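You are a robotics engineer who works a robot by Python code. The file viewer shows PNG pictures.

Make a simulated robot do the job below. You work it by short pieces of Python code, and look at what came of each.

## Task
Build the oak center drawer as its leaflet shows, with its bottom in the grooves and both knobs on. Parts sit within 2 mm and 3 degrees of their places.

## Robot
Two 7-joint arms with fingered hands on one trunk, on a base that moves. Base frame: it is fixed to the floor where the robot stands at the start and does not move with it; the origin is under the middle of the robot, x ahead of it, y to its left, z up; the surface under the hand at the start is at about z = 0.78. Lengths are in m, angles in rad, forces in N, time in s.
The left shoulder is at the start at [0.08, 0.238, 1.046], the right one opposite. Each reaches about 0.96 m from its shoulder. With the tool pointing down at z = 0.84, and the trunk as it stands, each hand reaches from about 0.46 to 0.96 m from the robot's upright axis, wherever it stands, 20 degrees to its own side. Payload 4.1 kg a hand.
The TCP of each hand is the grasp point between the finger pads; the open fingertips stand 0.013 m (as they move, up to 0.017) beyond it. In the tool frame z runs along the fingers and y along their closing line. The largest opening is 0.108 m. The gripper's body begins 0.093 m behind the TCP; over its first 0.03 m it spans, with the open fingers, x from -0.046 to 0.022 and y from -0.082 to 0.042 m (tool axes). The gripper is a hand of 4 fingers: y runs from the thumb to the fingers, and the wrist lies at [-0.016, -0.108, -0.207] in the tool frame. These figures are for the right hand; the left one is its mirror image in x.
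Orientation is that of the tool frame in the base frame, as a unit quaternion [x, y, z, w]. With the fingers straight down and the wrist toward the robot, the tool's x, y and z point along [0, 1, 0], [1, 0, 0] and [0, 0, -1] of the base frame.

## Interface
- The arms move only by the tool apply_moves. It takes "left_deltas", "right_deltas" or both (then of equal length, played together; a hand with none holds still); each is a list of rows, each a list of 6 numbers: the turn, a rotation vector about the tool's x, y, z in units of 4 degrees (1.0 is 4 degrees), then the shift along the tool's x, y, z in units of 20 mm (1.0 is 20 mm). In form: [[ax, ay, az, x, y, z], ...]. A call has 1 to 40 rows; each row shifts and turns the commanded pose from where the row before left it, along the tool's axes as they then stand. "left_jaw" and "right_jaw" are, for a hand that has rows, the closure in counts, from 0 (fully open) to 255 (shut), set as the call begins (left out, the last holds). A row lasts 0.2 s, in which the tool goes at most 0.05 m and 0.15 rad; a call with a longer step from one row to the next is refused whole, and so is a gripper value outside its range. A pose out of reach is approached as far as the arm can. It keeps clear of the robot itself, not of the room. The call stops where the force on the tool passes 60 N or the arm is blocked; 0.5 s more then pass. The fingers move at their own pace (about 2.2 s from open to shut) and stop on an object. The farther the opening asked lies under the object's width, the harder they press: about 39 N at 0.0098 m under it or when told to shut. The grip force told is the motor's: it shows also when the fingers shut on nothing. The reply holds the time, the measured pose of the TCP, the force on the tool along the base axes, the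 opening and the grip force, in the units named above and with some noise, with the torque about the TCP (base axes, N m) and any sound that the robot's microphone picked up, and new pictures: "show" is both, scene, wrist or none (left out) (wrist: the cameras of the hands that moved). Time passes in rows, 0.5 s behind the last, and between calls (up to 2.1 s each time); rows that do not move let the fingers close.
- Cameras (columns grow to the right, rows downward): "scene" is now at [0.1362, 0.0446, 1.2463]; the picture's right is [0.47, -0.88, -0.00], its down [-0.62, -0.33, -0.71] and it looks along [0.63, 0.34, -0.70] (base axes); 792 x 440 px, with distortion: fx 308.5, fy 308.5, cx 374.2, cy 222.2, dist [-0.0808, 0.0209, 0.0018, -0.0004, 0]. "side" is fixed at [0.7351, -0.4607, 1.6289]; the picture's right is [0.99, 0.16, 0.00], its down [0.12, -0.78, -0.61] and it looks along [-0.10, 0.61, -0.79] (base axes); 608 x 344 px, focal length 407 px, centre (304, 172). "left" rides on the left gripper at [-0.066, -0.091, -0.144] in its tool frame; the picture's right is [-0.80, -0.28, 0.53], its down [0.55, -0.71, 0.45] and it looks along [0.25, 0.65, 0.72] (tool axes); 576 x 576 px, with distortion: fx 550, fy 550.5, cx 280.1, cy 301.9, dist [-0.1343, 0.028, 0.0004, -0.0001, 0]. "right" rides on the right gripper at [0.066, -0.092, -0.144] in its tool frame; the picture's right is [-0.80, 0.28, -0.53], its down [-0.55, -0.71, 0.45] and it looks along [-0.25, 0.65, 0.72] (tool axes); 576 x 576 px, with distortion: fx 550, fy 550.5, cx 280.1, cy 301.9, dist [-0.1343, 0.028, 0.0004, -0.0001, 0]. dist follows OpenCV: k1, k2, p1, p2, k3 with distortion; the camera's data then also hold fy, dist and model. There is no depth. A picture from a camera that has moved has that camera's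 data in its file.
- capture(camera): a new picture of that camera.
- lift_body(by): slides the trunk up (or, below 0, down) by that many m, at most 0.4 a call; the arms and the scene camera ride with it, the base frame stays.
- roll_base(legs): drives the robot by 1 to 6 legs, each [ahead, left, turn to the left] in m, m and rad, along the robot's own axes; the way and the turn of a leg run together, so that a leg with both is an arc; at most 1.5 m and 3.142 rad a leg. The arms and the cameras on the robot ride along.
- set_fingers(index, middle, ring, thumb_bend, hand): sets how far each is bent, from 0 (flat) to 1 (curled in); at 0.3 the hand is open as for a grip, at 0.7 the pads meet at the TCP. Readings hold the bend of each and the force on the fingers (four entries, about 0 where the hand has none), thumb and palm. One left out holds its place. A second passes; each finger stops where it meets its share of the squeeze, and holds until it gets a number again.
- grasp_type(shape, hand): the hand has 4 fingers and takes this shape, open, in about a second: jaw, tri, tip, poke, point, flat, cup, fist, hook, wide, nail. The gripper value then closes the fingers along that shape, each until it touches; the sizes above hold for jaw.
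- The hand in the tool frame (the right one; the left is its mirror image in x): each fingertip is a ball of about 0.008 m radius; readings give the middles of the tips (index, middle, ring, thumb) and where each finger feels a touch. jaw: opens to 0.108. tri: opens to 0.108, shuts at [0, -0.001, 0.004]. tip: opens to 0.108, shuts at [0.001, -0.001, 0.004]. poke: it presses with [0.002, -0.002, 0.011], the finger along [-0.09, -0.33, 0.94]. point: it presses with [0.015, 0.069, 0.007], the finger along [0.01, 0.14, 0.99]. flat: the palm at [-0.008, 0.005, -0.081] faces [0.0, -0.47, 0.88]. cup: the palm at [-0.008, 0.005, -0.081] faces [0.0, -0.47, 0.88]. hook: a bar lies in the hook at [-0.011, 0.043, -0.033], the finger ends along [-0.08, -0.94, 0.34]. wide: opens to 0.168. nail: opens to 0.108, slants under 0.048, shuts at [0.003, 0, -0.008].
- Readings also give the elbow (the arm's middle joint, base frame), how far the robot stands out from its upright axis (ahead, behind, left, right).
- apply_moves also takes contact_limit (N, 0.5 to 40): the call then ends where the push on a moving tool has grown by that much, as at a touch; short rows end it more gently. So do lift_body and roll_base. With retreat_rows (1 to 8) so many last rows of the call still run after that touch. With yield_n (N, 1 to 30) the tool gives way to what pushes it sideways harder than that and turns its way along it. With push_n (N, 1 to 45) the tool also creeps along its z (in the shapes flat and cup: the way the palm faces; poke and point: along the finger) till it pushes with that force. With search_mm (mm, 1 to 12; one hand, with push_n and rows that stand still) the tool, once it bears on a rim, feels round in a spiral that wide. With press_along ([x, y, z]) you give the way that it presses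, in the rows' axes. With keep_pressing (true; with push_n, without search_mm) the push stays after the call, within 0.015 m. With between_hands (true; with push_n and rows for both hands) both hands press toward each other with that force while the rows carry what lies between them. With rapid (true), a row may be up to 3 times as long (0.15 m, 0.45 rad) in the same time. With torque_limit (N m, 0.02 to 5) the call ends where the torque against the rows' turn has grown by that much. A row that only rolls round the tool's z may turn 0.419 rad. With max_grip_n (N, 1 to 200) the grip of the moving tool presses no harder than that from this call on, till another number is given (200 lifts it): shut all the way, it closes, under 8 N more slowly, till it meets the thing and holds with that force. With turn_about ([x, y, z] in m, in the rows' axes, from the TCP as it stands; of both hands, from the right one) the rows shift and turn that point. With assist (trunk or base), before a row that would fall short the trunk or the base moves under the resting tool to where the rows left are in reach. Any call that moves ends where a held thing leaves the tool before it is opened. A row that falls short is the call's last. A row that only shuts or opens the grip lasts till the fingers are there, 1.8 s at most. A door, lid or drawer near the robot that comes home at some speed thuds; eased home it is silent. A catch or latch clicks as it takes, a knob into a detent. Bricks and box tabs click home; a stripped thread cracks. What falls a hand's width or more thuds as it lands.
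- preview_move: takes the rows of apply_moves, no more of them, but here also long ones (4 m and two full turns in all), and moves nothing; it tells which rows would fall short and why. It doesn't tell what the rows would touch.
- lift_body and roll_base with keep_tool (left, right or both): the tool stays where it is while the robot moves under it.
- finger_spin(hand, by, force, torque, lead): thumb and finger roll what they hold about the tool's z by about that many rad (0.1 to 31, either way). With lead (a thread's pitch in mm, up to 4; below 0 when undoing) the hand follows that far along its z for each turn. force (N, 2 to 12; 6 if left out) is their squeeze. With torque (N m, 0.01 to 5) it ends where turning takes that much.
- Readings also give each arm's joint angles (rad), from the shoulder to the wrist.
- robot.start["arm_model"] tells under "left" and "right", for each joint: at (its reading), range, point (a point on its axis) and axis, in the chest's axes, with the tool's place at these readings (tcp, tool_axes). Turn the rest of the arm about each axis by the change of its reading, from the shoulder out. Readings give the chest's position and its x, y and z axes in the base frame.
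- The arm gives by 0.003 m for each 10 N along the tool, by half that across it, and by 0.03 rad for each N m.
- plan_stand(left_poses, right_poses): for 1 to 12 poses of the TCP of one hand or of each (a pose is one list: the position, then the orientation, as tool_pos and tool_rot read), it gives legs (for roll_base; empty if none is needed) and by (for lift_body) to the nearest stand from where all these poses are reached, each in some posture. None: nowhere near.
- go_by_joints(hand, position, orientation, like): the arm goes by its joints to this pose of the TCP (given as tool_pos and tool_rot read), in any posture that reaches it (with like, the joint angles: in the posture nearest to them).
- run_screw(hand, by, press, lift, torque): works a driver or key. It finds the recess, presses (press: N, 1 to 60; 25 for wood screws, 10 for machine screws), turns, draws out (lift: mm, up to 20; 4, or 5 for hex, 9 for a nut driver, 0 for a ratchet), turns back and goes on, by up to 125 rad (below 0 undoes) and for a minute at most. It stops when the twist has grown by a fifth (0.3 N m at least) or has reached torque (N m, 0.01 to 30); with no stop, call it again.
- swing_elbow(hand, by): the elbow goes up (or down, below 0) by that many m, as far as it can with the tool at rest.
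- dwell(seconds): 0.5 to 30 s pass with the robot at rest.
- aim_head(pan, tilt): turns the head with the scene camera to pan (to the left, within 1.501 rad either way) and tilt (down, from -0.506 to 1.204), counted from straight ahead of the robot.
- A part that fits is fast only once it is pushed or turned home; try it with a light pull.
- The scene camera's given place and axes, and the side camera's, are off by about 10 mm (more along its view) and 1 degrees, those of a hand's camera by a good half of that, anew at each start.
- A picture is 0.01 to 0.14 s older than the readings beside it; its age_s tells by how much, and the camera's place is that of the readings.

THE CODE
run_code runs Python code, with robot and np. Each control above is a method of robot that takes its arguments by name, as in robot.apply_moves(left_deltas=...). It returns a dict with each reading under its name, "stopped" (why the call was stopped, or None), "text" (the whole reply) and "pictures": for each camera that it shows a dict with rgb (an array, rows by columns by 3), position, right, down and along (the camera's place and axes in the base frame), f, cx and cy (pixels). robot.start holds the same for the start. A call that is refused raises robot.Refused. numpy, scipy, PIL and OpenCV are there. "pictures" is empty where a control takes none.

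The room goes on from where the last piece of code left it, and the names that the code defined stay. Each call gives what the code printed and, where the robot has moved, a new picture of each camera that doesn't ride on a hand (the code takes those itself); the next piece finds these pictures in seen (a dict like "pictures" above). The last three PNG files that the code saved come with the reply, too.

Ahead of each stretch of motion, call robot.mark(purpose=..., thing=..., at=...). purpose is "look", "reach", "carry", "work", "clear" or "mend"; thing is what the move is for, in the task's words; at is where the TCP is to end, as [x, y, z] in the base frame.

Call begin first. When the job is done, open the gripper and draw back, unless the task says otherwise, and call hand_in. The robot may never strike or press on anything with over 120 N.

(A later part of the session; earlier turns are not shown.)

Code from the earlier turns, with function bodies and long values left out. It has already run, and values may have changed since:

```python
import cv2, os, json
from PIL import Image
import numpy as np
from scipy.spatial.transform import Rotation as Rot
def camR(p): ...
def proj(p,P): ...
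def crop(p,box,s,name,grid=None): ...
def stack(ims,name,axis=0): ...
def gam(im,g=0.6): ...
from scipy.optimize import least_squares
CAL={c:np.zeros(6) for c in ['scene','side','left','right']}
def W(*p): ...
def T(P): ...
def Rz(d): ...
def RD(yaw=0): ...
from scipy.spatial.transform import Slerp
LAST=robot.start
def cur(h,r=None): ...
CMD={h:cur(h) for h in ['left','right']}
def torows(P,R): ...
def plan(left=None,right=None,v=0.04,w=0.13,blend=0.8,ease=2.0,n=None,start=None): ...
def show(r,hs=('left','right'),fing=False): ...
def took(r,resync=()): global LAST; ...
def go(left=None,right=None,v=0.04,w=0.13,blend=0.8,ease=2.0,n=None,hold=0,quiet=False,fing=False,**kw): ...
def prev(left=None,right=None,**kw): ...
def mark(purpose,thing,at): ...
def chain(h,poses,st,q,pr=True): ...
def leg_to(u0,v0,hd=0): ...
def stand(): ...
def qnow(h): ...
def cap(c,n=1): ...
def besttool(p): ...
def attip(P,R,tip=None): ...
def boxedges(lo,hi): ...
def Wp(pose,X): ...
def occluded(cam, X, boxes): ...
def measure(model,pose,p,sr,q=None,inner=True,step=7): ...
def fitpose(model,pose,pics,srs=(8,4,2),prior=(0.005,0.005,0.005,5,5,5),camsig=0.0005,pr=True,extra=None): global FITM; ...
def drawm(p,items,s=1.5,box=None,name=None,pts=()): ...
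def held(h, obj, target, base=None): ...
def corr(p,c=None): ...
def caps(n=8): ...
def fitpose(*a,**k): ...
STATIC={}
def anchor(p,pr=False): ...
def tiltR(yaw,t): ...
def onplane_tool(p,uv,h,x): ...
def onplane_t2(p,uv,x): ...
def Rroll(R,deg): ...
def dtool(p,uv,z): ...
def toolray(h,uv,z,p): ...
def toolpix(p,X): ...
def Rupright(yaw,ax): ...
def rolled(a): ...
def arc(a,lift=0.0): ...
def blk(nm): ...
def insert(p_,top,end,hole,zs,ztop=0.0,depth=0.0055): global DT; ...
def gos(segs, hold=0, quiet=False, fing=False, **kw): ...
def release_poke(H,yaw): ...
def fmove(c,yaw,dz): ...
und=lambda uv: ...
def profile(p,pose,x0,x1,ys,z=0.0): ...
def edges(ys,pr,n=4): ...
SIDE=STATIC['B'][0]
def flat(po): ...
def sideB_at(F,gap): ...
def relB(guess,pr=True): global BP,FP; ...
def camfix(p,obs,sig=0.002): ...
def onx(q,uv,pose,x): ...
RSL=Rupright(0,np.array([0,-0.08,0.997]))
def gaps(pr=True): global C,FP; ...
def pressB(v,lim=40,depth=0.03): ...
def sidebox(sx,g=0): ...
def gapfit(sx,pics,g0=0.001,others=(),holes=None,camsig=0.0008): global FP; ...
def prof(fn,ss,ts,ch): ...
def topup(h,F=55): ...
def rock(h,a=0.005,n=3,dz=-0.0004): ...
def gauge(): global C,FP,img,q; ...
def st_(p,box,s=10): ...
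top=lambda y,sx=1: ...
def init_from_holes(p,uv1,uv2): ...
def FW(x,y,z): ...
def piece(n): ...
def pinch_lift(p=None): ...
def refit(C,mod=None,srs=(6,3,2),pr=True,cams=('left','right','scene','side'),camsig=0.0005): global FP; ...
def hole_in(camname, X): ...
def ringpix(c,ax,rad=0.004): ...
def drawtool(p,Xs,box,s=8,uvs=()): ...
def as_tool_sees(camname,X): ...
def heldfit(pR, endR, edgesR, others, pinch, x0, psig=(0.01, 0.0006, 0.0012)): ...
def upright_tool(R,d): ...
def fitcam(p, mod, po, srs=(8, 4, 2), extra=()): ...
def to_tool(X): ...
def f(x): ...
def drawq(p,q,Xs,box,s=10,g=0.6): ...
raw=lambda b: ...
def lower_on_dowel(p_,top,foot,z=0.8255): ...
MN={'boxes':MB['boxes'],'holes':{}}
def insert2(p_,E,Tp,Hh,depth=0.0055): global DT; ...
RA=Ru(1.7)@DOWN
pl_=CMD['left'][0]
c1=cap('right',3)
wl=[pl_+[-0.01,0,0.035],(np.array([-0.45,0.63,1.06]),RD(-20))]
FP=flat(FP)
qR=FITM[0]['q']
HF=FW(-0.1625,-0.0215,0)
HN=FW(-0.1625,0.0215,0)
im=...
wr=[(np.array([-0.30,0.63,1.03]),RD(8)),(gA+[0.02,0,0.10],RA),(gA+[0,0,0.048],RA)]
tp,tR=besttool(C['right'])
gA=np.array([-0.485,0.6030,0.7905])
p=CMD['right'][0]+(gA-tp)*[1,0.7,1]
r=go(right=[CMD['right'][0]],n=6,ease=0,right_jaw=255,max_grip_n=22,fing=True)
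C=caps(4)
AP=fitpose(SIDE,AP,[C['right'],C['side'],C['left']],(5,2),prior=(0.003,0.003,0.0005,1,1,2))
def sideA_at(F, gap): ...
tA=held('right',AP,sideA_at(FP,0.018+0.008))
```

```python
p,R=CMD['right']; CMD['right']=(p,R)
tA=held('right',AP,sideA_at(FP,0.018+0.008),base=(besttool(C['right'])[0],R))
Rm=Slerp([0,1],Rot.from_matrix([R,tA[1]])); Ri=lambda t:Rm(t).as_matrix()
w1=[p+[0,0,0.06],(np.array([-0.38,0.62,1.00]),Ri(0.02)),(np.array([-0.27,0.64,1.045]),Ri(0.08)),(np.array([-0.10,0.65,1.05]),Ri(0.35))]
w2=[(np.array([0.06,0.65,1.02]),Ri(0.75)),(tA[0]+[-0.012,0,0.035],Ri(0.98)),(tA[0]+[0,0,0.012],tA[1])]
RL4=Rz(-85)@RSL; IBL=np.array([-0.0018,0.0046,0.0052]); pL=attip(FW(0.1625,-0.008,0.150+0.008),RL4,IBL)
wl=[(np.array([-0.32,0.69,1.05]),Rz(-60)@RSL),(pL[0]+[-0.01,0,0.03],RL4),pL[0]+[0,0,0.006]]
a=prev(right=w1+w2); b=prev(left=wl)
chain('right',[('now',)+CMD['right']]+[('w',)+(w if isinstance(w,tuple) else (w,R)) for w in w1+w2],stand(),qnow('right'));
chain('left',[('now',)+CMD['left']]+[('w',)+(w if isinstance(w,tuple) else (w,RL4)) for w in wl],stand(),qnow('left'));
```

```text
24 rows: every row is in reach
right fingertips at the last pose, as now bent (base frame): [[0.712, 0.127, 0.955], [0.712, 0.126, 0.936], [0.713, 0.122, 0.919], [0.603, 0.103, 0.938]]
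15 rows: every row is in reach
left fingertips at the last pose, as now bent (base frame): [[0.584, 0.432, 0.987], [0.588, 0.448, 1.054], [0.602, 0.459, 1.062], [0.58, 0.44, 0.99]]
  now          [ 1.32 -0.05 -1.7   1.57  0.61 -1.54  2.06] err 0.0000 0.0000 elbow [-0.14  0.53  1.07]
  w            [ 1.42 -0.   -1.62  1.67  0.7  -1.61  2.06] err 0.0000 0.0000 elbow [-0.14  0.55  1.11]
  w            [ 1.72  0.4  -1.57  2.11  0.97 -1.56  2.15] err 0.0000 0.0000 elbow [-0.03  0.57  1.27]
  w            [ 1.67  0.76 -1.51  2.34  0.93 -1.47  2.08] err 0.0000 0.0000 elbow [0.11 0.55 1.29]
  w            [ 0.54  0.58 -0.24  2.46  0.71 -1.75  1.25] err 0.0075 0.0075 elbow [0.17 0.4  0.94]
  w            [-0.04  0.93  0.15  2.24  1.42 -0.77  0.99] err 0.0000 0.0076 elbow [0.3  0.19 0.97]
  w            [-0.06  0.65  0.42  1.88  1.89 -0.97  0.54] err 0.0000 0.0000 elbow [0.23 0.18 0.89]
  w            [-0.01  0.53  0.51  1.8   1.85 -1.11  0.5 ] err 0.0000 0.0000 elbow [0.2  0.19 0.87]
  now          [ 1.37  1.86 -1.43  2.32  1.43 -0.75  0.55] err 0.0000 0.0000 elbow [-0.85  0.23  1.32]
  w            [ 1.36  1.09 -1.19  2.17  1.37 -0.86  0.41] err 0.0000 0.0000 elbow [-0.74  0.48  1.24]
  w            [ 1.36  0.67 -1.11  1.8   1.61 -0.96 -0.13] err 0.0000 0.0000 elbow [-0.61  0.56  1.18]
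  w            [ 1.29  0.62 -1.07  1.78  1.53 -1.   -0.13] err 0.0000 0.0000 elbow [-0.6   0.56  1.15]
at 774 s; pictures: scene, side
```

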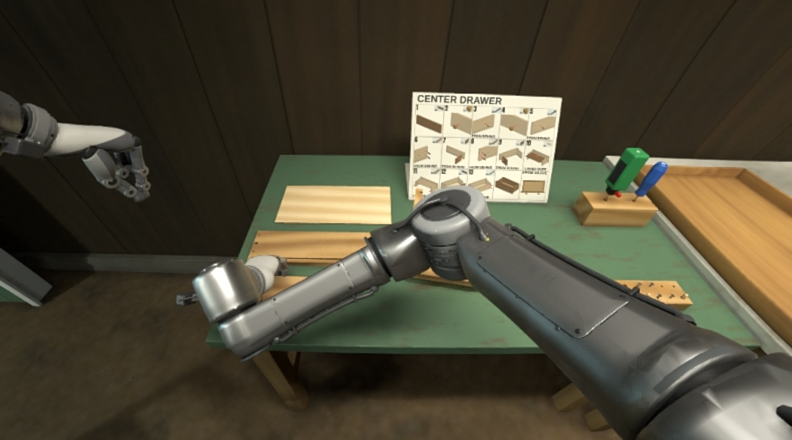

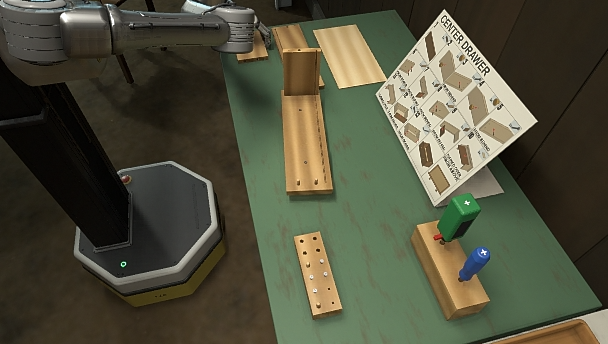

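```python
mark('carry','left side',tA[0]-[0,0,0.026])
plR=plan(right=w1+w2,v=0.032,w=0.11)['right']; N=len(plR[0])-1; k0=int(np.argmax(plR[0][:,0]>-0.18))
plL=plan(left=wl,n=N-k0+5)['left']; tail=plan(right=[tA],n=5,ease=1,start={'right':(plR[0][-1],plR[1][-1])})['right']
rowsR=torows(*plR)+torows(*tail)+[[0.]*6]*2; rowsL=[[0.]*6]*k0+torows(*plL)+[[0.]*6]*2; print(N,k0,len(rowsR),len(rowsL))
for a in range(0,len(rowsR),40):
    r=took(robot.apply_moves(left_deltas=rowsL[a:a+40],right_deltas=rowsR[a:a+40]))
    if r['stopped']: break
CMD['right']=tA; CMD['left']=(plL[0][-1],plL[1][-1]); show(r,fing=True)
C=caps(5)
stack([gam(C['left']['rgb'],.8),gam(C['right']['rgb'],.8)],'b.png',1);
```

```text
29 16 36 36
left p [-0.1701  0.7075  0.9921] d(mm) [ 0.4 -1.3 -1. ] dR [ 0.1  0.3 -0.3] F [0.3 0.5 0.4] M [ 0.02 -0.03 -0.02] w 0.0 g 25.0
   ff [0.0, 0.1, 0.0, 0.1, 0.1, 0.0] tips [[-0.0018, 0.0046, 0.0052], [0.0085, -0.002, -0.0634], [0.0273, -0.0034, -0.0712], [-0.0026, -0.0038, 0.0024]] bend [0.69, 1.0, 1.0, 0.72]
right p [0.1594 0.6498 0.9336] d(mm) [ 0.  -0.6  0.7] dR [-0.1 -0.2 -0.1] F [ 0.1 -0.3 -1.2] M [ 0.03  0.02 -0.01] w 0.098 g 22.2
   ff [9.4, 7.0, 3.4, 0.1, 20.0, 0.0] tips [[0.0087, 0.0544, 0.0055], [-0.0088, 0.054, 0.005], [-0.0266, 0.0539, -0.0001], [-0.0068, -0.0572, 0.0027]] bend [0.35, 0.36, 0.36, 0.34]
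  | left_mean force: [0.1, 0.02, -0.36] | right_mean force: [-0.11, 0.19, -1.87] | right_touch: [[0.0101, 0.0493, 0.0003], [-0.0093, 0.0494, 0.0046], [-0.0257, 0.0482, -0.0006], [-0.0052, -0.0507, -0.0019]] | left joints allow a turn about the tool's z of: [2.793, -2.967] | right joints allow a turn about the tool's z of: [0.698, -1.745] | stops so far: 3, the hardest at 68 N
at 782 s; pictures: scene, side, b.png
```

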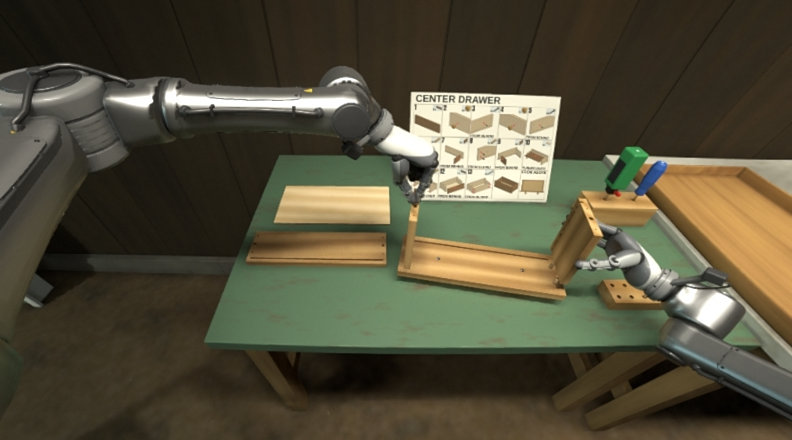

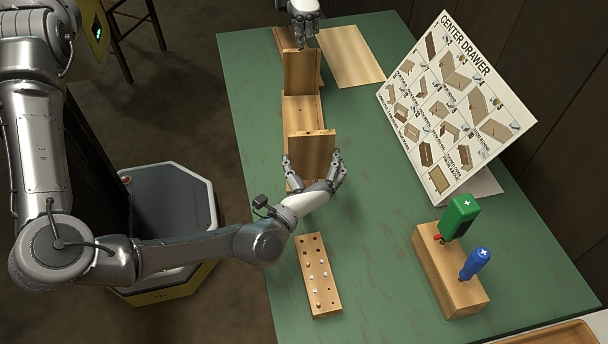

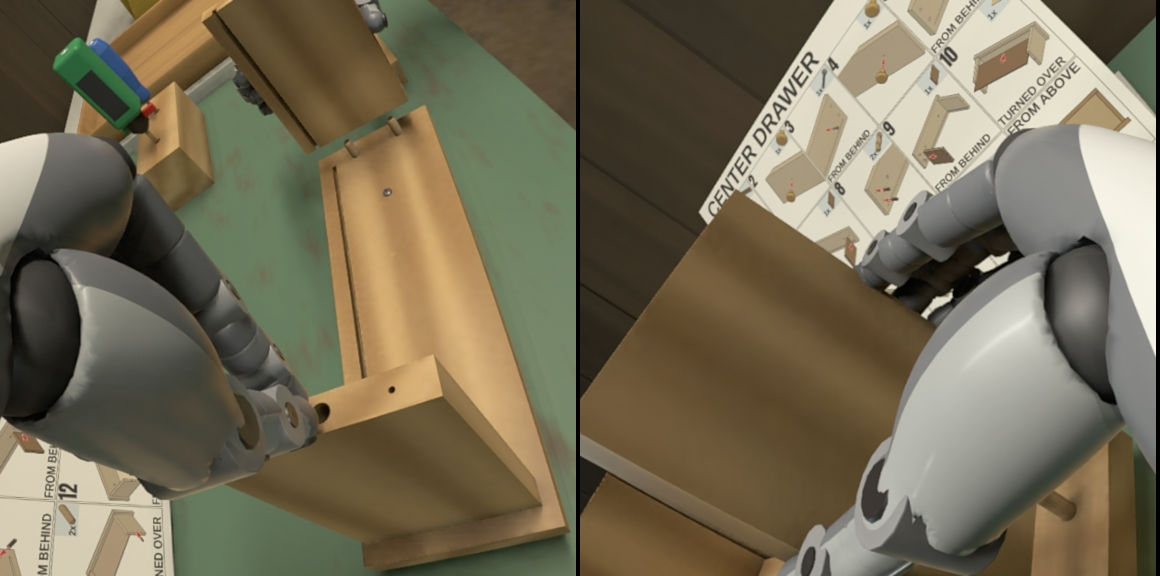

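```python
def jointfit(objs,pics,srs=(6,3,2),camsig=(0.0012,0.0012),pr=True,priors=None,extra=None):
    # objs: list of (model,pose); every camera may shift a little, the same for all things it sees
    n=len(objs); x=np.zeros(6*n+6*len(pics)); priors=priors or [(0.005,0.005,0.005,5,5,5)]*n
    ps=np.concatenate([np.r_[p[:3],np.radians(p[3:])] for p in priors]+[np.repeat(camsig,3)*(1 if p['name'] in('left','right') else 0.5) for p in pics])
    mk=lambda x,i:(objs[i][1][0]+x[6*i:6*i+3],Rot.from_rotvec(x[6*i+3:6*i+6]).as_matrix()@objs[i][1][1])
    cq=lambda x,j:corr(pics[j],CAL[pics[j]['name']]+pics[j].get('E',0)+x[6*n+6*j:6*n+6*j+6])
    for sr in srs:
        Ms=[]
        for j,p in enumerate(pics):
            q=cq(x,j); cam=T(q['position'])
            for i in range(n):
                m=measure(objs[i][0],mk(x,i),p,sr if p['name'] in('left','right') else max(1.5,sr/3),q)
                if len(m['EX']):
                    ok=np.ones(len(m['EX']),bool); Xb=T(Wp(mk(x,i),m['EX']))
                    for k in range(n):
                        if k!=i: po=mk(x,k); ok&=~occluded((cam-po[0])@po[1],(Xb-po[0])@po[1],objs[k][0]['boxes'])
                    for key in('EX','EU','EN'): m[key]=m[key][ok]
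                Ms.append((i,j,m))
        def f(x):
            r=[]; Q=[cq(x,j) for j in range(len(pics))]; P=[mk(x,i) for i in range(n)]
            for i,j,m in Ms:
                if len(m['EX']): r.append(((proj(Q[j],Wp(P[i],m['EX']))-m['EU'])*m['EN']).sum(1)/0.6)
                if len(m['HX']): r.append((proj(Q[j],Wp(P[i],m['HX']))-m['HU']).ravel()/0.25)
            if extra: r.append(extra(P,Q))
            return np.concatenate(r+[x/ps])
        s=least_squares(f,x,x_scale=1e-3,loss='soft_l1' if sr>2 else 'cauchy',f_scale=1.5); x=s.x
    global JQ,JCOV; JQ={p['name']:cq(x,j) for j,p in enumerate(pics)}; JCOV=np.linalg.inv(s.jac.T@s.jac); P=[mk(x,i) for i in range(n)]
    if pr:
        for i,j,m in Ms:
            if len(m['EX']): print(' obj',i,pics[j]['name'],len(m['EX']),len(m['HX']),'mad %.2f'%np.median(np.abs(((proj(JQ[pics[j]['name']],Wp(P[i],m['EX']))-m['EU'])*m['EN']).sum(1))),end=';')
        print()
    return P
def drawj(p,items,box,s,pts=()):
    q=JQ[p['name']]; im=gam(crop(p,box,s,None,20),0.7); X=list(pts)
    for mod,po in items:
        for lo,hi in mod['boxes']:
            for e in boxedges(lo,hi): X+=list(T(Wp(po,np.linspace(e[0],e[1],25))))
    X=W(np.array(X)); Q=(X-q['position'])@camR(q); X=X[(Q[:,2]>0.02)&(np.hypot(Q[:,0],Q[:,1])<1.6*Q[:,2])]
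    for uv in proj(q,X): cv2.circle(im,(int(16*((uv[0]-box[0]+.5)*s-.5)),int(16*((uv[1]-box[1]+.5)*s-.5))),14,(255,0,0),-1,cv2.LINE_AA,4)
    return im
def relA():
    out=[FP[1].T@(T(Wp(AP,(0.07525,-0.0065+y,-0.0075)))-FP[0])-np.array([-0.1625,-y,0]) for y in (-0.0215,0.0215)]
    dR=np.degrees(Rot.from_matrix(AP[1]@sideA_at(FP,0)[1].T).as_rotvec())
    print('holes-dowels (front axes, mm)',np.round(np.array(out)*1000,2).tolist(),'rot (bench)',dR.round(2)); return np.array(out),dR
FP,AP=jointfit([(MN,FP),(SIDE,sideA_at(FP,0.026))],list(C.values()),(8,4,2)); print(FP[0]); o,dR=relA()
dw=sum([ringpix(FW(-0.1625,y,z),[0,0,1],rr) for y in (-0.0215,0.0215) for z,rr in ((0,0.004),(0.018,0.003))],[])
stack([drawj(C['left'],[(MN,FP),(SIDE,AP)],(270,50,450,200),6,dw),drawj(C['scene'],[(MN,FP),(SIDE,AP)],(520,190,620,305),8,dw)],'a.png',1);
```

```text
obj 0 left 256 0 mad 0.14; obj 1 left 39 0 mad 0.15; obj 0 right 39 0 mad 0.26; obj 1 right 58 0 mad 0.08; obj 0 scene 91 0 mad 0.08; obj 1 scene 35 0 mad 0.26; obj 0 side 18 0 mad 0.11; obj 1 side 16 0 mad 0.21;
[-0.0063  0.6714  0.8234]
holes-dowels (front axes, mm) [[-3.08, 0.13, 28.9], [-2.56, 0.14, 29.38]] rot (bench) [ 0.39 -1.49  0.7 ]
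at 782 s; pictures: a.png
```

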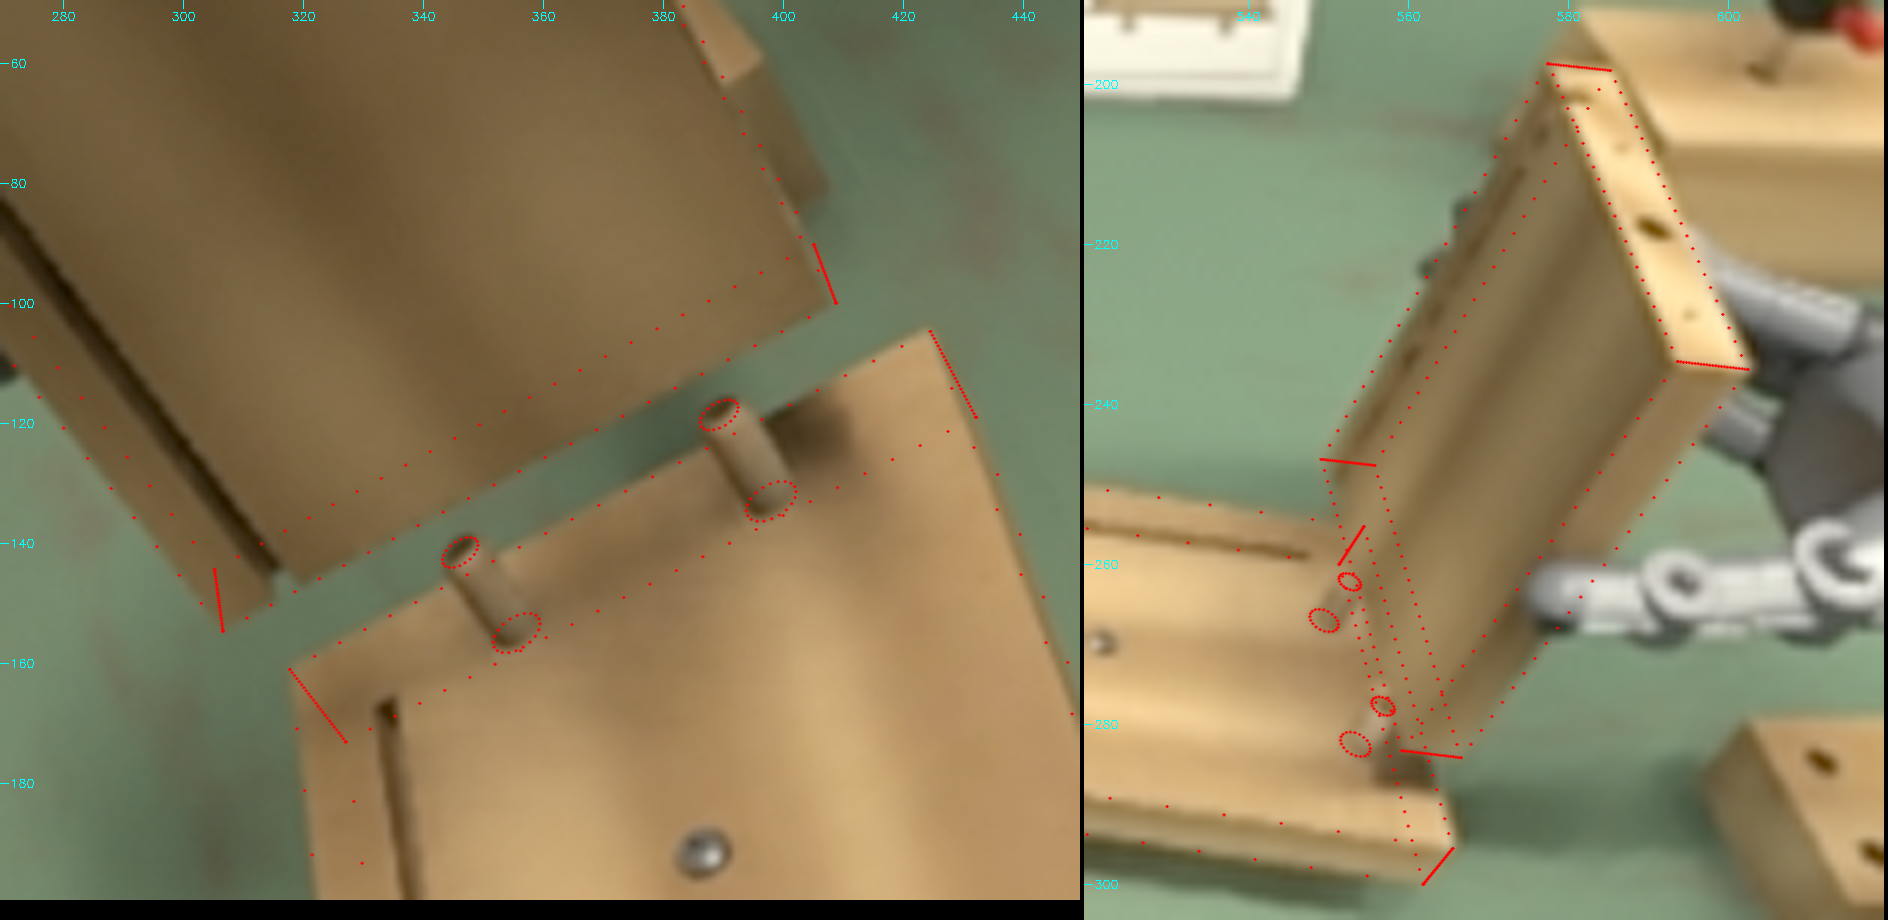

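```python
t=held('right',AP,sideA_at(FP,0.018+0.0035))
r=go(right=[t],n=5,ease=1,hold=2)
C=caps(5)
FP,AP=jointfit([(MN,FP),(SIDE,sideA_at(FP,0.0215))],list(C.values()),(5,3,2)); print(FP[0]); o,dR=relA()
dw=sum([ringpix(FW(-0.1625,y,z),[0,0,1],rr) for y in (-0.0215,0.0215) for z,rr in ((0,0.004),(0.018,0.003))],[])
stack([drawj(C['left'],[(MN,FP),(SIDE,AP)],(270,50,450,200),6,dw),drawj(C['right'],[(MN,FP),(SIDE,AP)],(400,420,576,576),5,dw)],'a.png',1);
```

```text
right p [0.1589 0.6509 0.9257] d(mm) [ 0.1 -0.5  0.6] dR [ 0.2 -0.3  0.1] F [-0.4  1.1 -0.3] M [-0.01  0.01  0.04] w 0.098 g 21.8
  | left_mean force: [0.25, -0.1, 0.04] | right_mean force: [-0.37, -0.18, -2.2] | right_touch: [[0.0091, 0.0489, 0.0013], [-0.0102, 0.0487, 0.0048], [-0.0272, 0.0489, -0.0003], [-0.0063, -0.0509, -0.0015]] | right joints allow a turn about the tool's z of: [0.698, -1.745] | stops so far: 3, the hardest at 68 N
 obj 0 left 244 0 mad 0.10; obj 1 left 29 0 mad 0.20; obj 0 right 38 0 mad 0.20; obj 1 right 56 0 mad 0.05; obj 0 scene 87 0 mad 0.10; obj 1 scene 33 0 mad 0.23; obj 0 side 17 0 mad 0.10; obj 1 side 15 0 mad 0.16;
[-0.0066  0.6717  0.8228]
holes-dowels (front axes, mm) [[-0.2, 0.41, 21.55], [-0.19, 0.41, 21.65]] rot (bench) [0.18 0.24 0.01]
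at 784 s; pictures: scene, side, a.png
```

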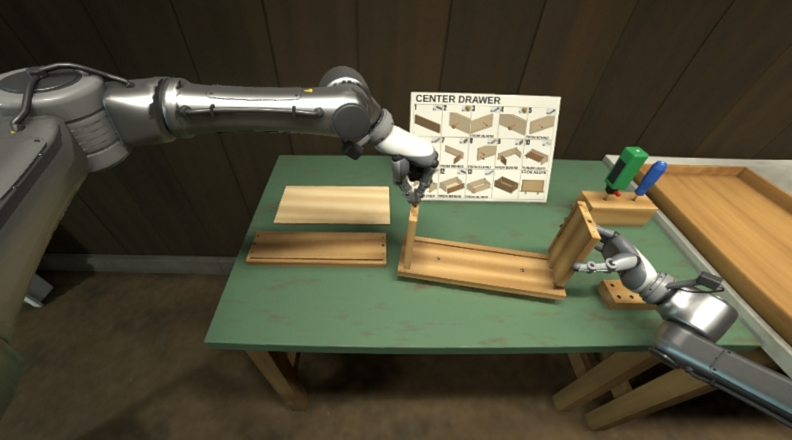

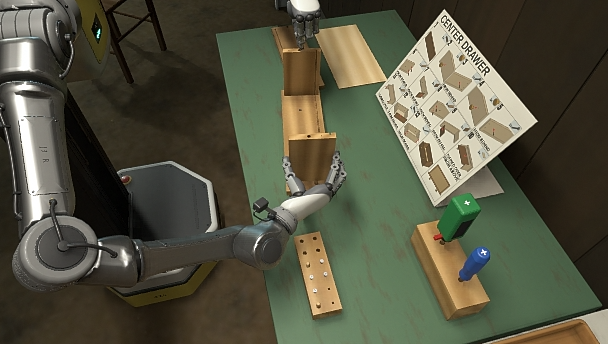

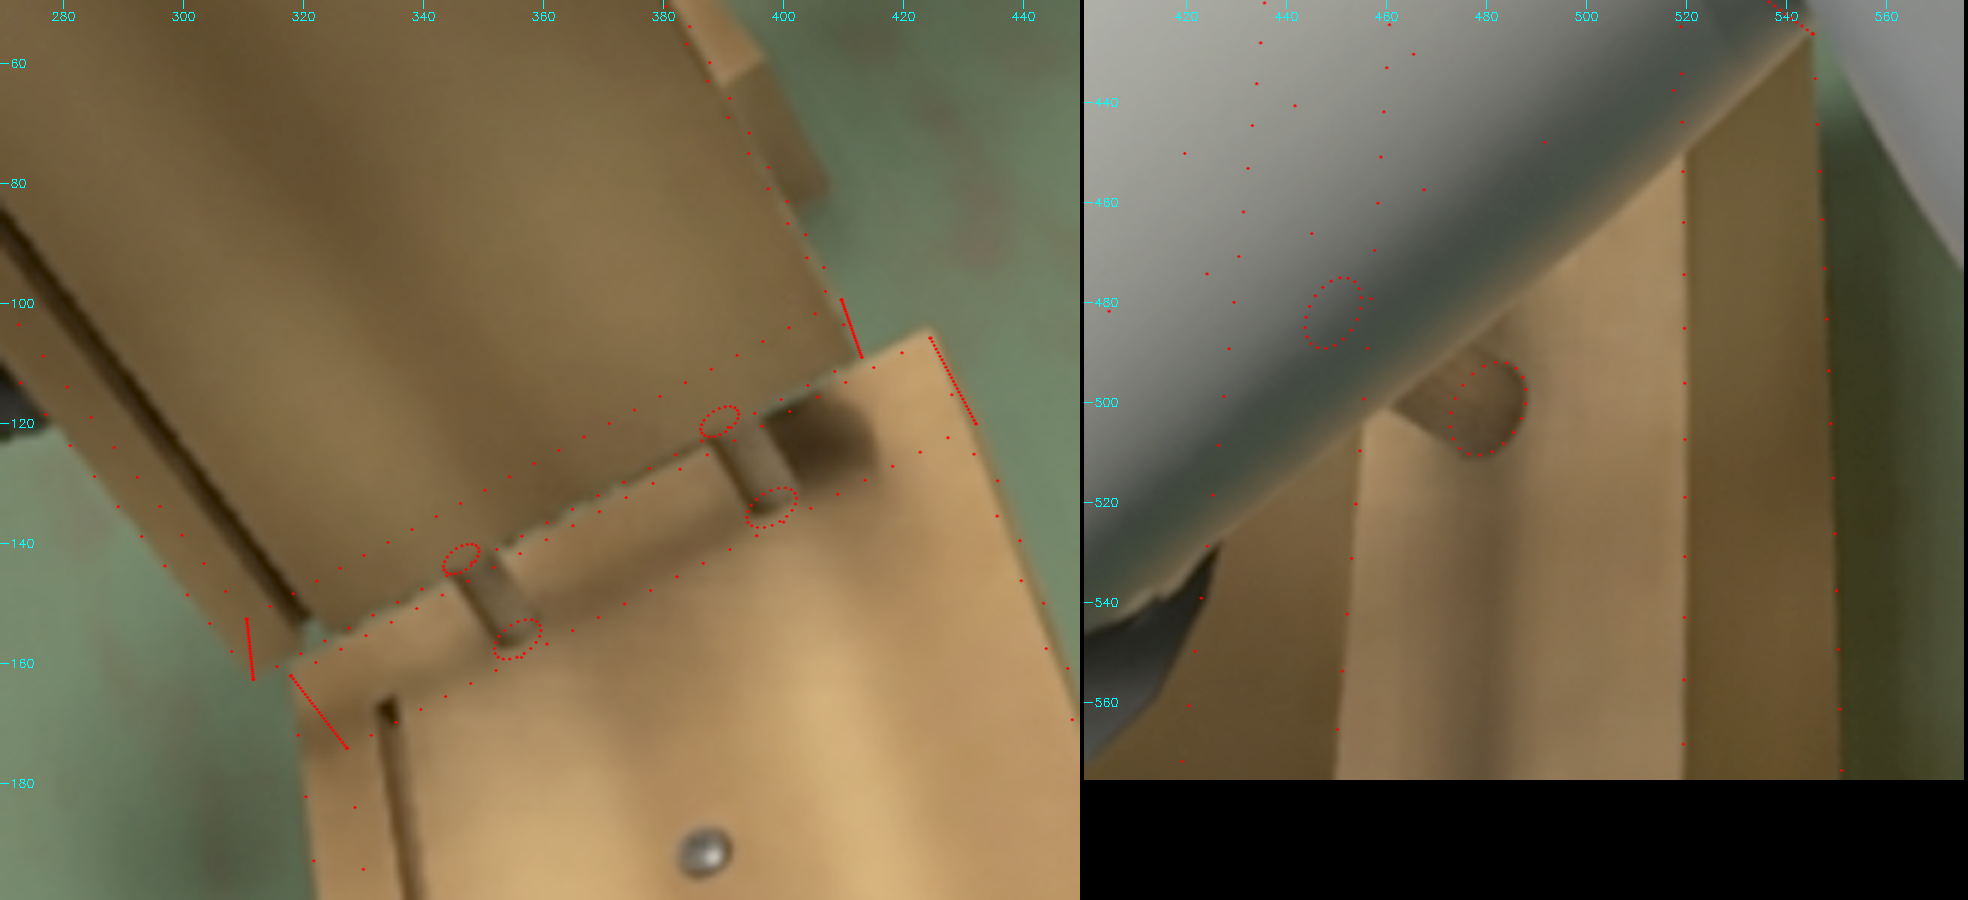

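```python
FP=flat((np.array([-0.0063,0.6714,0]),FP[1])); FP=(FP[0]-[0,0,0.0005],FP[1])
FP,AP=jointfit([(MN,FP),(SIDE,AP)],list(C.values()),(3,2),priors=[(0.0005,0.0005,0.0002,0.5,0.05,0.5),(0.003,0.003,0.003,2,2,2)]); o,dR=relA()
d=-(FP[1]@(o.mean(0)*[1,1,0])); d[2]=0; p=CMD['right'][0]+d*0.8; z0_=cur('right')[0][2]
mark('work','left side',p-[0,0,0.012])
r=go(right=[p+[0,0,-0.001],p+[0,0,-0.0125]],left=[CMD['left'][0]+[0,0,-0.0055]],v=0.0018,ease=0,blend=0.2,contact_limit=10,fing=True)
print('went down',z0_-cur('right')[0][2])
C=caps(4)
FP,AP=jointfit([(MN,FP),(SIDE,sideA_at(FP,0.0215-(z0_-cur('right')[0][2])))],list(C.values()),(4,2),priors=[(0.001,0.001,0.0003,1,0.3,1),(0.003,0.003,0.003,2,2,2)]); o,dR=relA()
stack([drawj(C['left'],[(MN,FP),(SIDE,AP)],(270,50,450,200),6)],'a.png',1);
```

```text
obj 0 left 244 0 mad 0.10; obj 1 left 29 0 mad 0.17; obj 0 right 39 0 mad 0.27; obj 1 right 57 0 mad 0.06; obj 0 scene 87 0 mad 0.09; obj 1 scene 33 0 mad 0.24; obj 0 side 17 0 mad 0.10; obj 1 side 15 0 mad 0.20;
holes-dowels (front axes, mm) [[0.24, 0.24, 21.1], [0.29, 0.24, 21.19]] rot (bench) [0.18 0.39 0.06]
STOPPED: stopped in row 7 (right hand): the force on the tool changed by as much as was asked; the commanded pose now lies on the row's line, as far along as the tool got
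left p [-0.1705  0.7081  0.9871] d(mm) [-0.  -0.8 -0.5] dR [ 0.1  0.3 -0.3] F [ 0.4 -0.2  0.4] M [ 0.01 -0.01  0.01] w 0.0 g 25.2
   ff [0.1, 0.0, 0.0, 0.0, 0.1, 0.0] tips [[-0.0018, 0.0046, 0.0052], [0.0085, -0.002, -0.0634], [0.0273, -0.0034, -0.0712], [-0.0026, -0.0038, 0.0024]] bend [0.69, 1.0, 1.0, 0.72]
right p [0.1583 0.651  0.9187] d(mm) [-0.8 -0.6  6.1] dR [ 0.  -0.2  0.1] F [ 0.8 -0.   2.9] M [-0.01 -0.03  0.  ] w 0.0977 g 21.7
   ff [9.4, 6.8, 3.6, 0.1, 20.0, 0.0] tips [[0.01, 0.0539, 0.005], [-0.0086, 0.0541, 0.0052], [-0.0261, 0.0539, 0.0003], [-0.0068, -0.0572, 0.0027]] bend [0.35, 0.36, 0.36, 0.34]
  | right_touch: [[0.0098, 0.0487, 0.001], [-0.009, 0.0491, 0.0049], [-0.0266, 0.0496, -0.0002], [-0.0064, -0.0508, -0.0017]] | left joints allow a turn about the tool's z of: [2.793, -2.967] | right joints allow a turn about the tool's z of: [0.698, -1.571] | stops so far: 3, the hardest at 68 N | stopped in row 7 (right hand): the force on the tool changed by as much as was asked; the commanded pose now lies on the row's line, as far along as the tool got
went down 0.007000000000000006
 obj 0 left 240 0 mad 0.12; obj 1 left 29 0 mad 0.09; obj 0 right 35 0 mad 0.20; obj 1 right 60 0 mad 0.05; obj 0 scene 88 0 mad 0.08; obj 1 scene 32 0 mad 0.21; obj 0 side 18 0 mad 0.12; obj 1 side 15 0 mad 0.18;
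holes-dowels (front axes, mm) [[-0.15, 1.36, 15.62], [-0.43, 1.37, 15.55]] rot (bench) [-0.15 -0.31 -0.38]
at 786 s; pictures: scene, side, a.png
```

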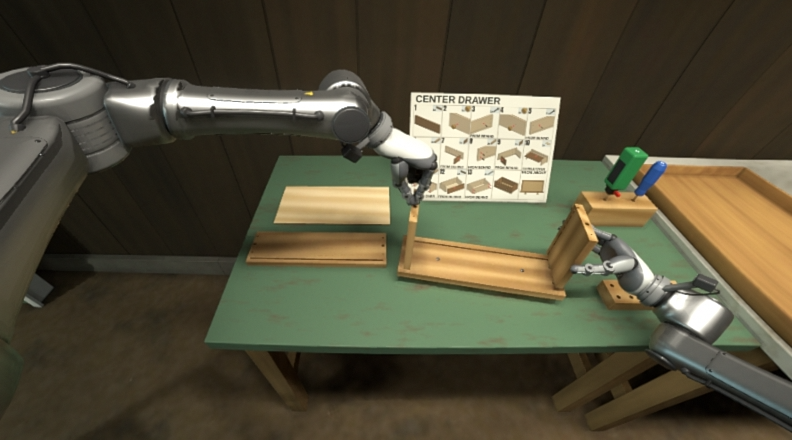

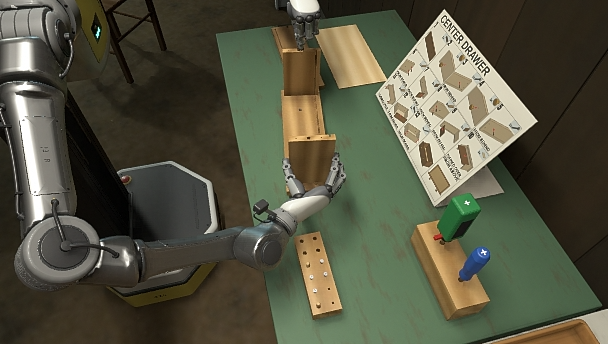

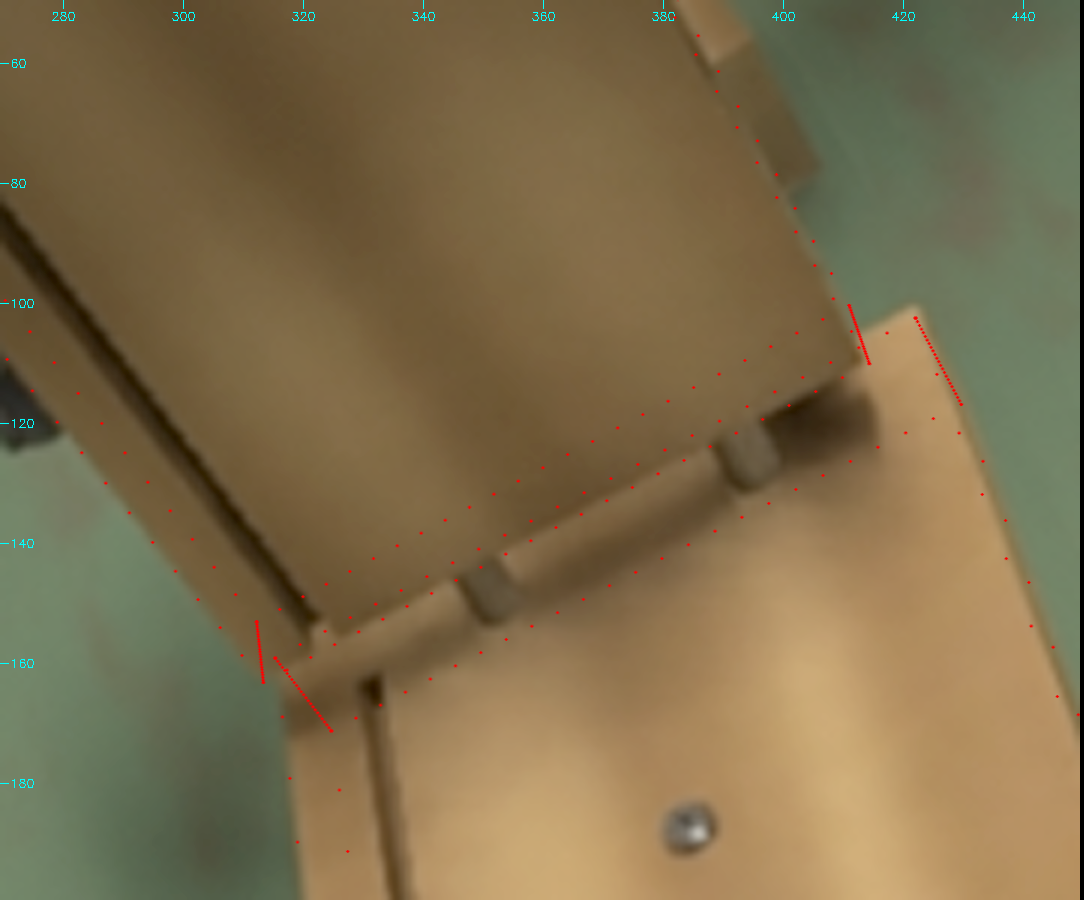

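```python
z0_=cur('right')[0][2]
r=gos([dict(left=[CMD['left'][0]+[0,0,-0.003]],n=2,ease=0),dict(right=[CMD['right'][0]+[0,0,-0.014]],v=0.002,ease=0)],contact_limit=17,fing=True)
print('went down',z0_-cur('right')[0][2])
C=caps(4)
FP,AP=jointfit([(MN,FP),(SIDE,sideA_at(FP,0.011))],list(C.values()),(5,3,2),priors=[(0.001,0.001,0.0003,1,0.3,1),(0.003,0.003,0.003,2,2,2)]); o,dR=relA()
stack([drawj(C['left'],[(MN,FP),(SIDE,AP)],(270,50,450,200),6)],'a.png',1);
```

```text
left p [-0.1705  0.7084  0.9861] d(mm) [0.  0.3 2. ] dR [ 0.1 -0.2  0.1] F [0.5 0.4 4. ] M [ 0.02 -0.01 -0.04] w 0.0 g 25.2
   ff [0.0, 0.0, 0.0, 0.2, 0.0, 0.0] tips [[-0.0018, 0.0046, 0.0052], [0.0085, -0.002, -0.0634], [0.0273, -0.0034, -0.0712], [-0.0026, -0.0038, 0.0024]] bend [0.69, 1.0, 1.0, 0.72]
right p [0.1595 0.6512 0.9082] d(mm) [1.2 0.2 3.5] dR [0.3 0.1 0. ] F [ 3.2 -1.1 15.5] M [-0.06  0.03  0.02] w 0.0989 g 22.1
   ff [10.1, 7.1, 4.0, 0.1, 20.8, 0.1] tips [[0.0112, 0.0535, 0.0056], [-0.0083, 0.0541, 0.0052], [-0.0261, 0.0539, 0.0003], [-0.0068, -0.0572, 0.0027]] bend [0.35, 0.36, 0.36, 0.33]
  | right_touch: [[0.0114, 0.049, 0.0008], [-0.0084, 0.0484, 0.0052], [-0.0259, 0.0482, 0.0001], [-0.0062, -0.0511, -0.0031]] | left joints allow a turn about the tool's z of: [2.793, -2.967] | right joints allow a turn about the tool's z of: [0.873, -1.571] | stops so far: 3, the hardest at 68 N
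went down 0.010499999999999954
 obj 0 left 241 0 mad 0.11; obj 1 left 29 0 mad 0.14; obj 0 right 34 0 mad 0.22; obj 1 right 61 0 mad 0.09; obj 0 scene 88 0 mad 0.09; obj 1 scene 34 0 mad 0.17; obj 0 side 18 0 mad 0.09; obj 1 side 17 0 mad 0.19;
holes-dowels (front axes, mm) [[-0.22, 1.0, 13.44], [-0.34, 1.0, 13.45]] rot (bench) [-0.05 -0.36 -0.16]
at 789 s; pictures: scene, side, a.png
```

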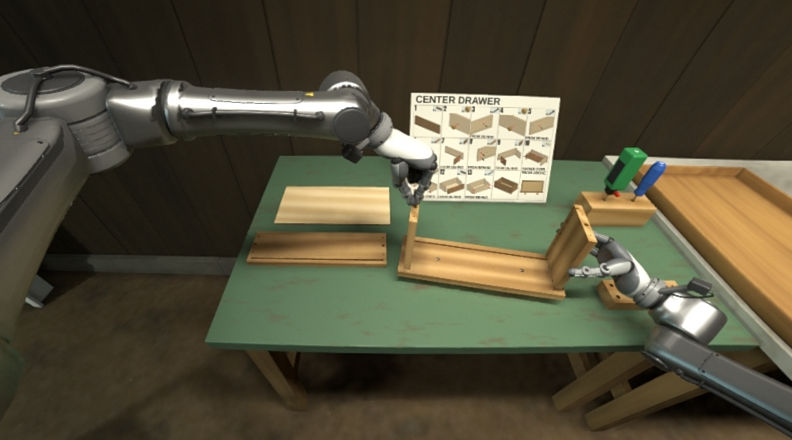

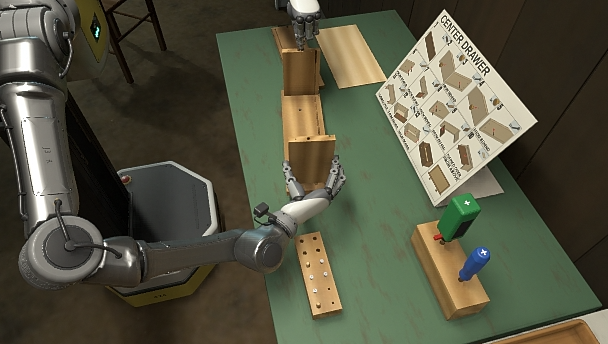

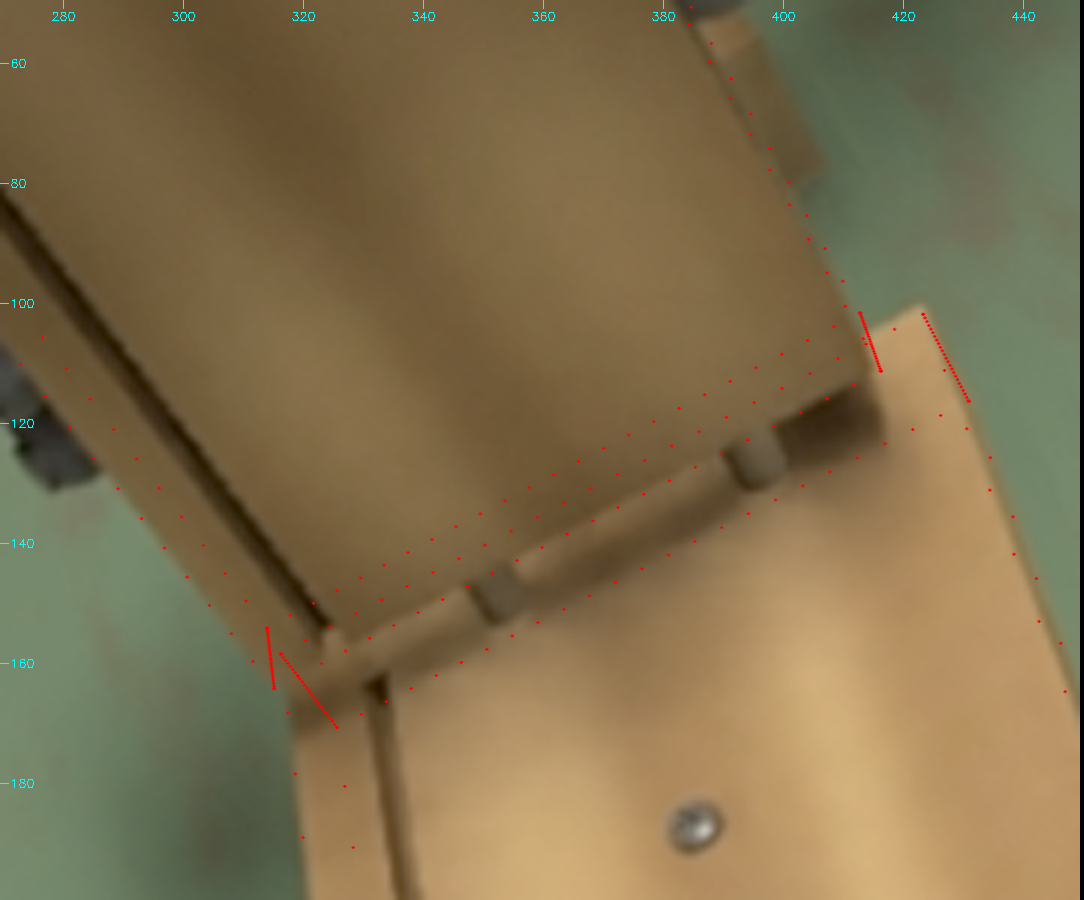

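```python
p,R=CMD['right']; p=p+[0.001,0,0.004]
FP=flat(FP); yF=np.degrees(np.arctan2(FP[1][1,0],FP[1][0,0]))-180
RR3=Rz(yF)@RSL; IBR=np.array([0.002,0.003,0.0045]); pR=attip(FW(-0.1625,0,0.150+0.0128+0.008),RR3,IBR)
Rm=Slerp([0,1],Rot.from_matrix([R,RR3])); Ri=lambda t:Rm(t).as_matrix()
w1=[(p+[0.024,-0.005,0.03],Ri(0.1)),(p+[0.02,-0.006,0.085],Ri(0.55)),(pR[0]+[0,0,0.026],RR3)]
a=prev(right=[p]+w1+[pR[0]+[0,0,-0.05]])
chain('right',[('now',)+CMD['right']]+[('w',)+w for w in w1],stand(),qnow('right'));
```

```text
17 rows: every row is in reach
right fingertips at the last pose, as now bent (base frame): [[0.7, 0.135, 0.946], [0.704, 0.116, 0.947], [0.708, 0.099, 0.952], [0.596, 0.091, 0.94]]
  now          [ 0.01  1.22 -0.66  1.61  0.46  0.7   2.13] err 0.0000 0.0000 elbow [0.35 0.2  1.04]
  w            [ 0.12  1.49 -0.85  1.74  0.72  0.67  1.93] err 0.0000 0.0000 elbow [0.37 0.21 1.14]
  w            [ 0.25  1.86 -0.8   2.12  0.81  0.    1.66] err 0.0001 0.0001 elbow [0.37 0.2  1.29]
  w            [ 0.54  1.66 -0.65  2.4   0.84 -1.13  1.33] err 0.0001 0.0001 elbow [0.37 0.25 1.24]
at 789 s; pictures: scene, side
```

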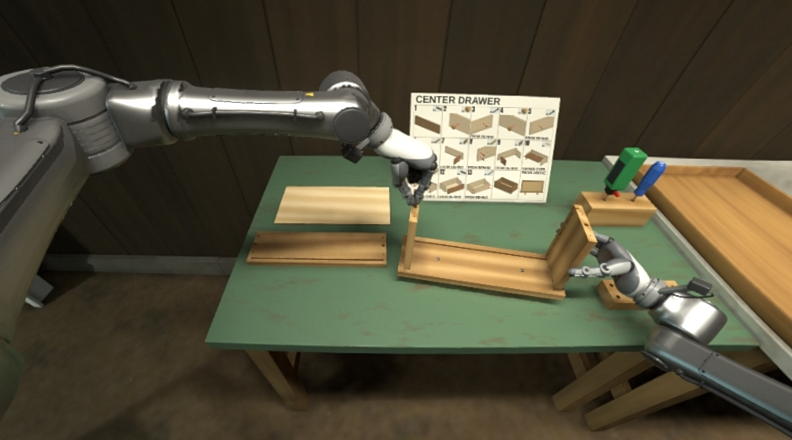

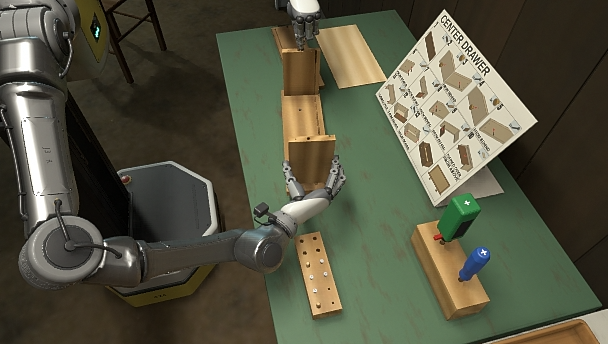

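```python
RR3=Rz(12)@RSL; pR=attip(FW(-0.1625,0,0.150+0.0128+0.008),RR3,IBR)
Rm=Slerp([0,1],Rot.from_matrix([R,RR3])); Ri=lambda t:Rm(t).as_matrix()
w1=[(p+[0.024,-0.005,0.03],Ri(0.05)),(p+[0.022,-0.006,0.09],Ri(0.5)),(pR[0]+[0,0,0.026],RR3)]
mark('reach','left side',pR[0])
r=gos([dict(right=[p],n=3,ease=0),dict(right=w1,w=0.12)],right_jaw=62,quiet=True)
took(robot.grasp_type(shape='tip',hand='right'))
r=gos([dict(right=[CMD['right'][0]+[0,0,-0.004]],n=7,ease=0),dict(right=[pR[0]+[0,0,0.004]],n=5,ease=1)],hold=2,right_jaw=255,max_grip_n=25,fing=True)
C=caps(4)
FP,AP=jointfit([(MN,FP),(SIDE,sideA_at(FP,0.0125))],list(C.values()),(6,3,2),priors=[(0.002,0.002,0.0003,1,0.3,1),(0.003,0.003,0.003,2,2,2)]); o,dR=relA()
def seen_tip(h,tip):
    # where a point of the tool lies in the jointly fitted scene
    p_=C[h]; q0=corr(p_,CAL[h]); q=JQ[h]; tp,tR=besttool(p_); return T(q['position']+camR(q)@(camR(q0).T@(W(tp+tR@tip)-q0['position'])))
b=seen_tip('right',np.array(r['right_fingertips'][0])); print('ball in side frame',AP[1].T@(b-AP[0]))
stack([drawj(C['right'],[(MN,FP),(SIDE,AP)],(100,230,440,576),2.5,[b])],'a.png',1);
```

```text
right p [0.1599 0.6438 0.998 ] d(mm) [ 3.7  2.7 -5.3] dR [-0.5 16.5 -2.8] F [ 2.4 -1.3 12.3] M [-0.11  0.02 -0.01] w 0.0001 g 25.3
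   ff [0.0, 0.0, 0.0, 0.0, 0.1, 0.0] tips [[0.0021, 0.0032, 0.0043], [-0.0092, -0.0033, -0.0637], [-0.0267, -0.0055, -0.0708], [0.001, -0.0063, 0.0021]] bend [0.7, 1.0, 1.0, 0.72]
  | left_mean force: [0.66, 0.07, 3.73] | right_mean force: [-0.54, -3.32, 12.03] | right joints allow a turn about the tool's z of: [0.0, 0.0] | stops so far: 3, the hardest at 68 N
 obj 0 left 242 0 mad 0.12; obj 1 left 29 0 mad 0.15; obj 0 right 37 0 mad 0.04; obj 1 right 70 0 mad 0.07; obj 0 scene 87 0 mad 0.09; obj 1 scene 34 0 mad 0.25; obj 0 side 20 0 mad 0.13; obj 1 side 13 0 mad 0.09;
holes-dowels (front axes, mm) [[-0.33, 1.08, 13.17], [-0.32, 1.08, 12.98]] rot (bench) [-0.32 -0.38  0.03]
ball in side frame [-0.0837 -0.0042 -0.0046]
at 801 s; pictures: scene, side, a.png
```

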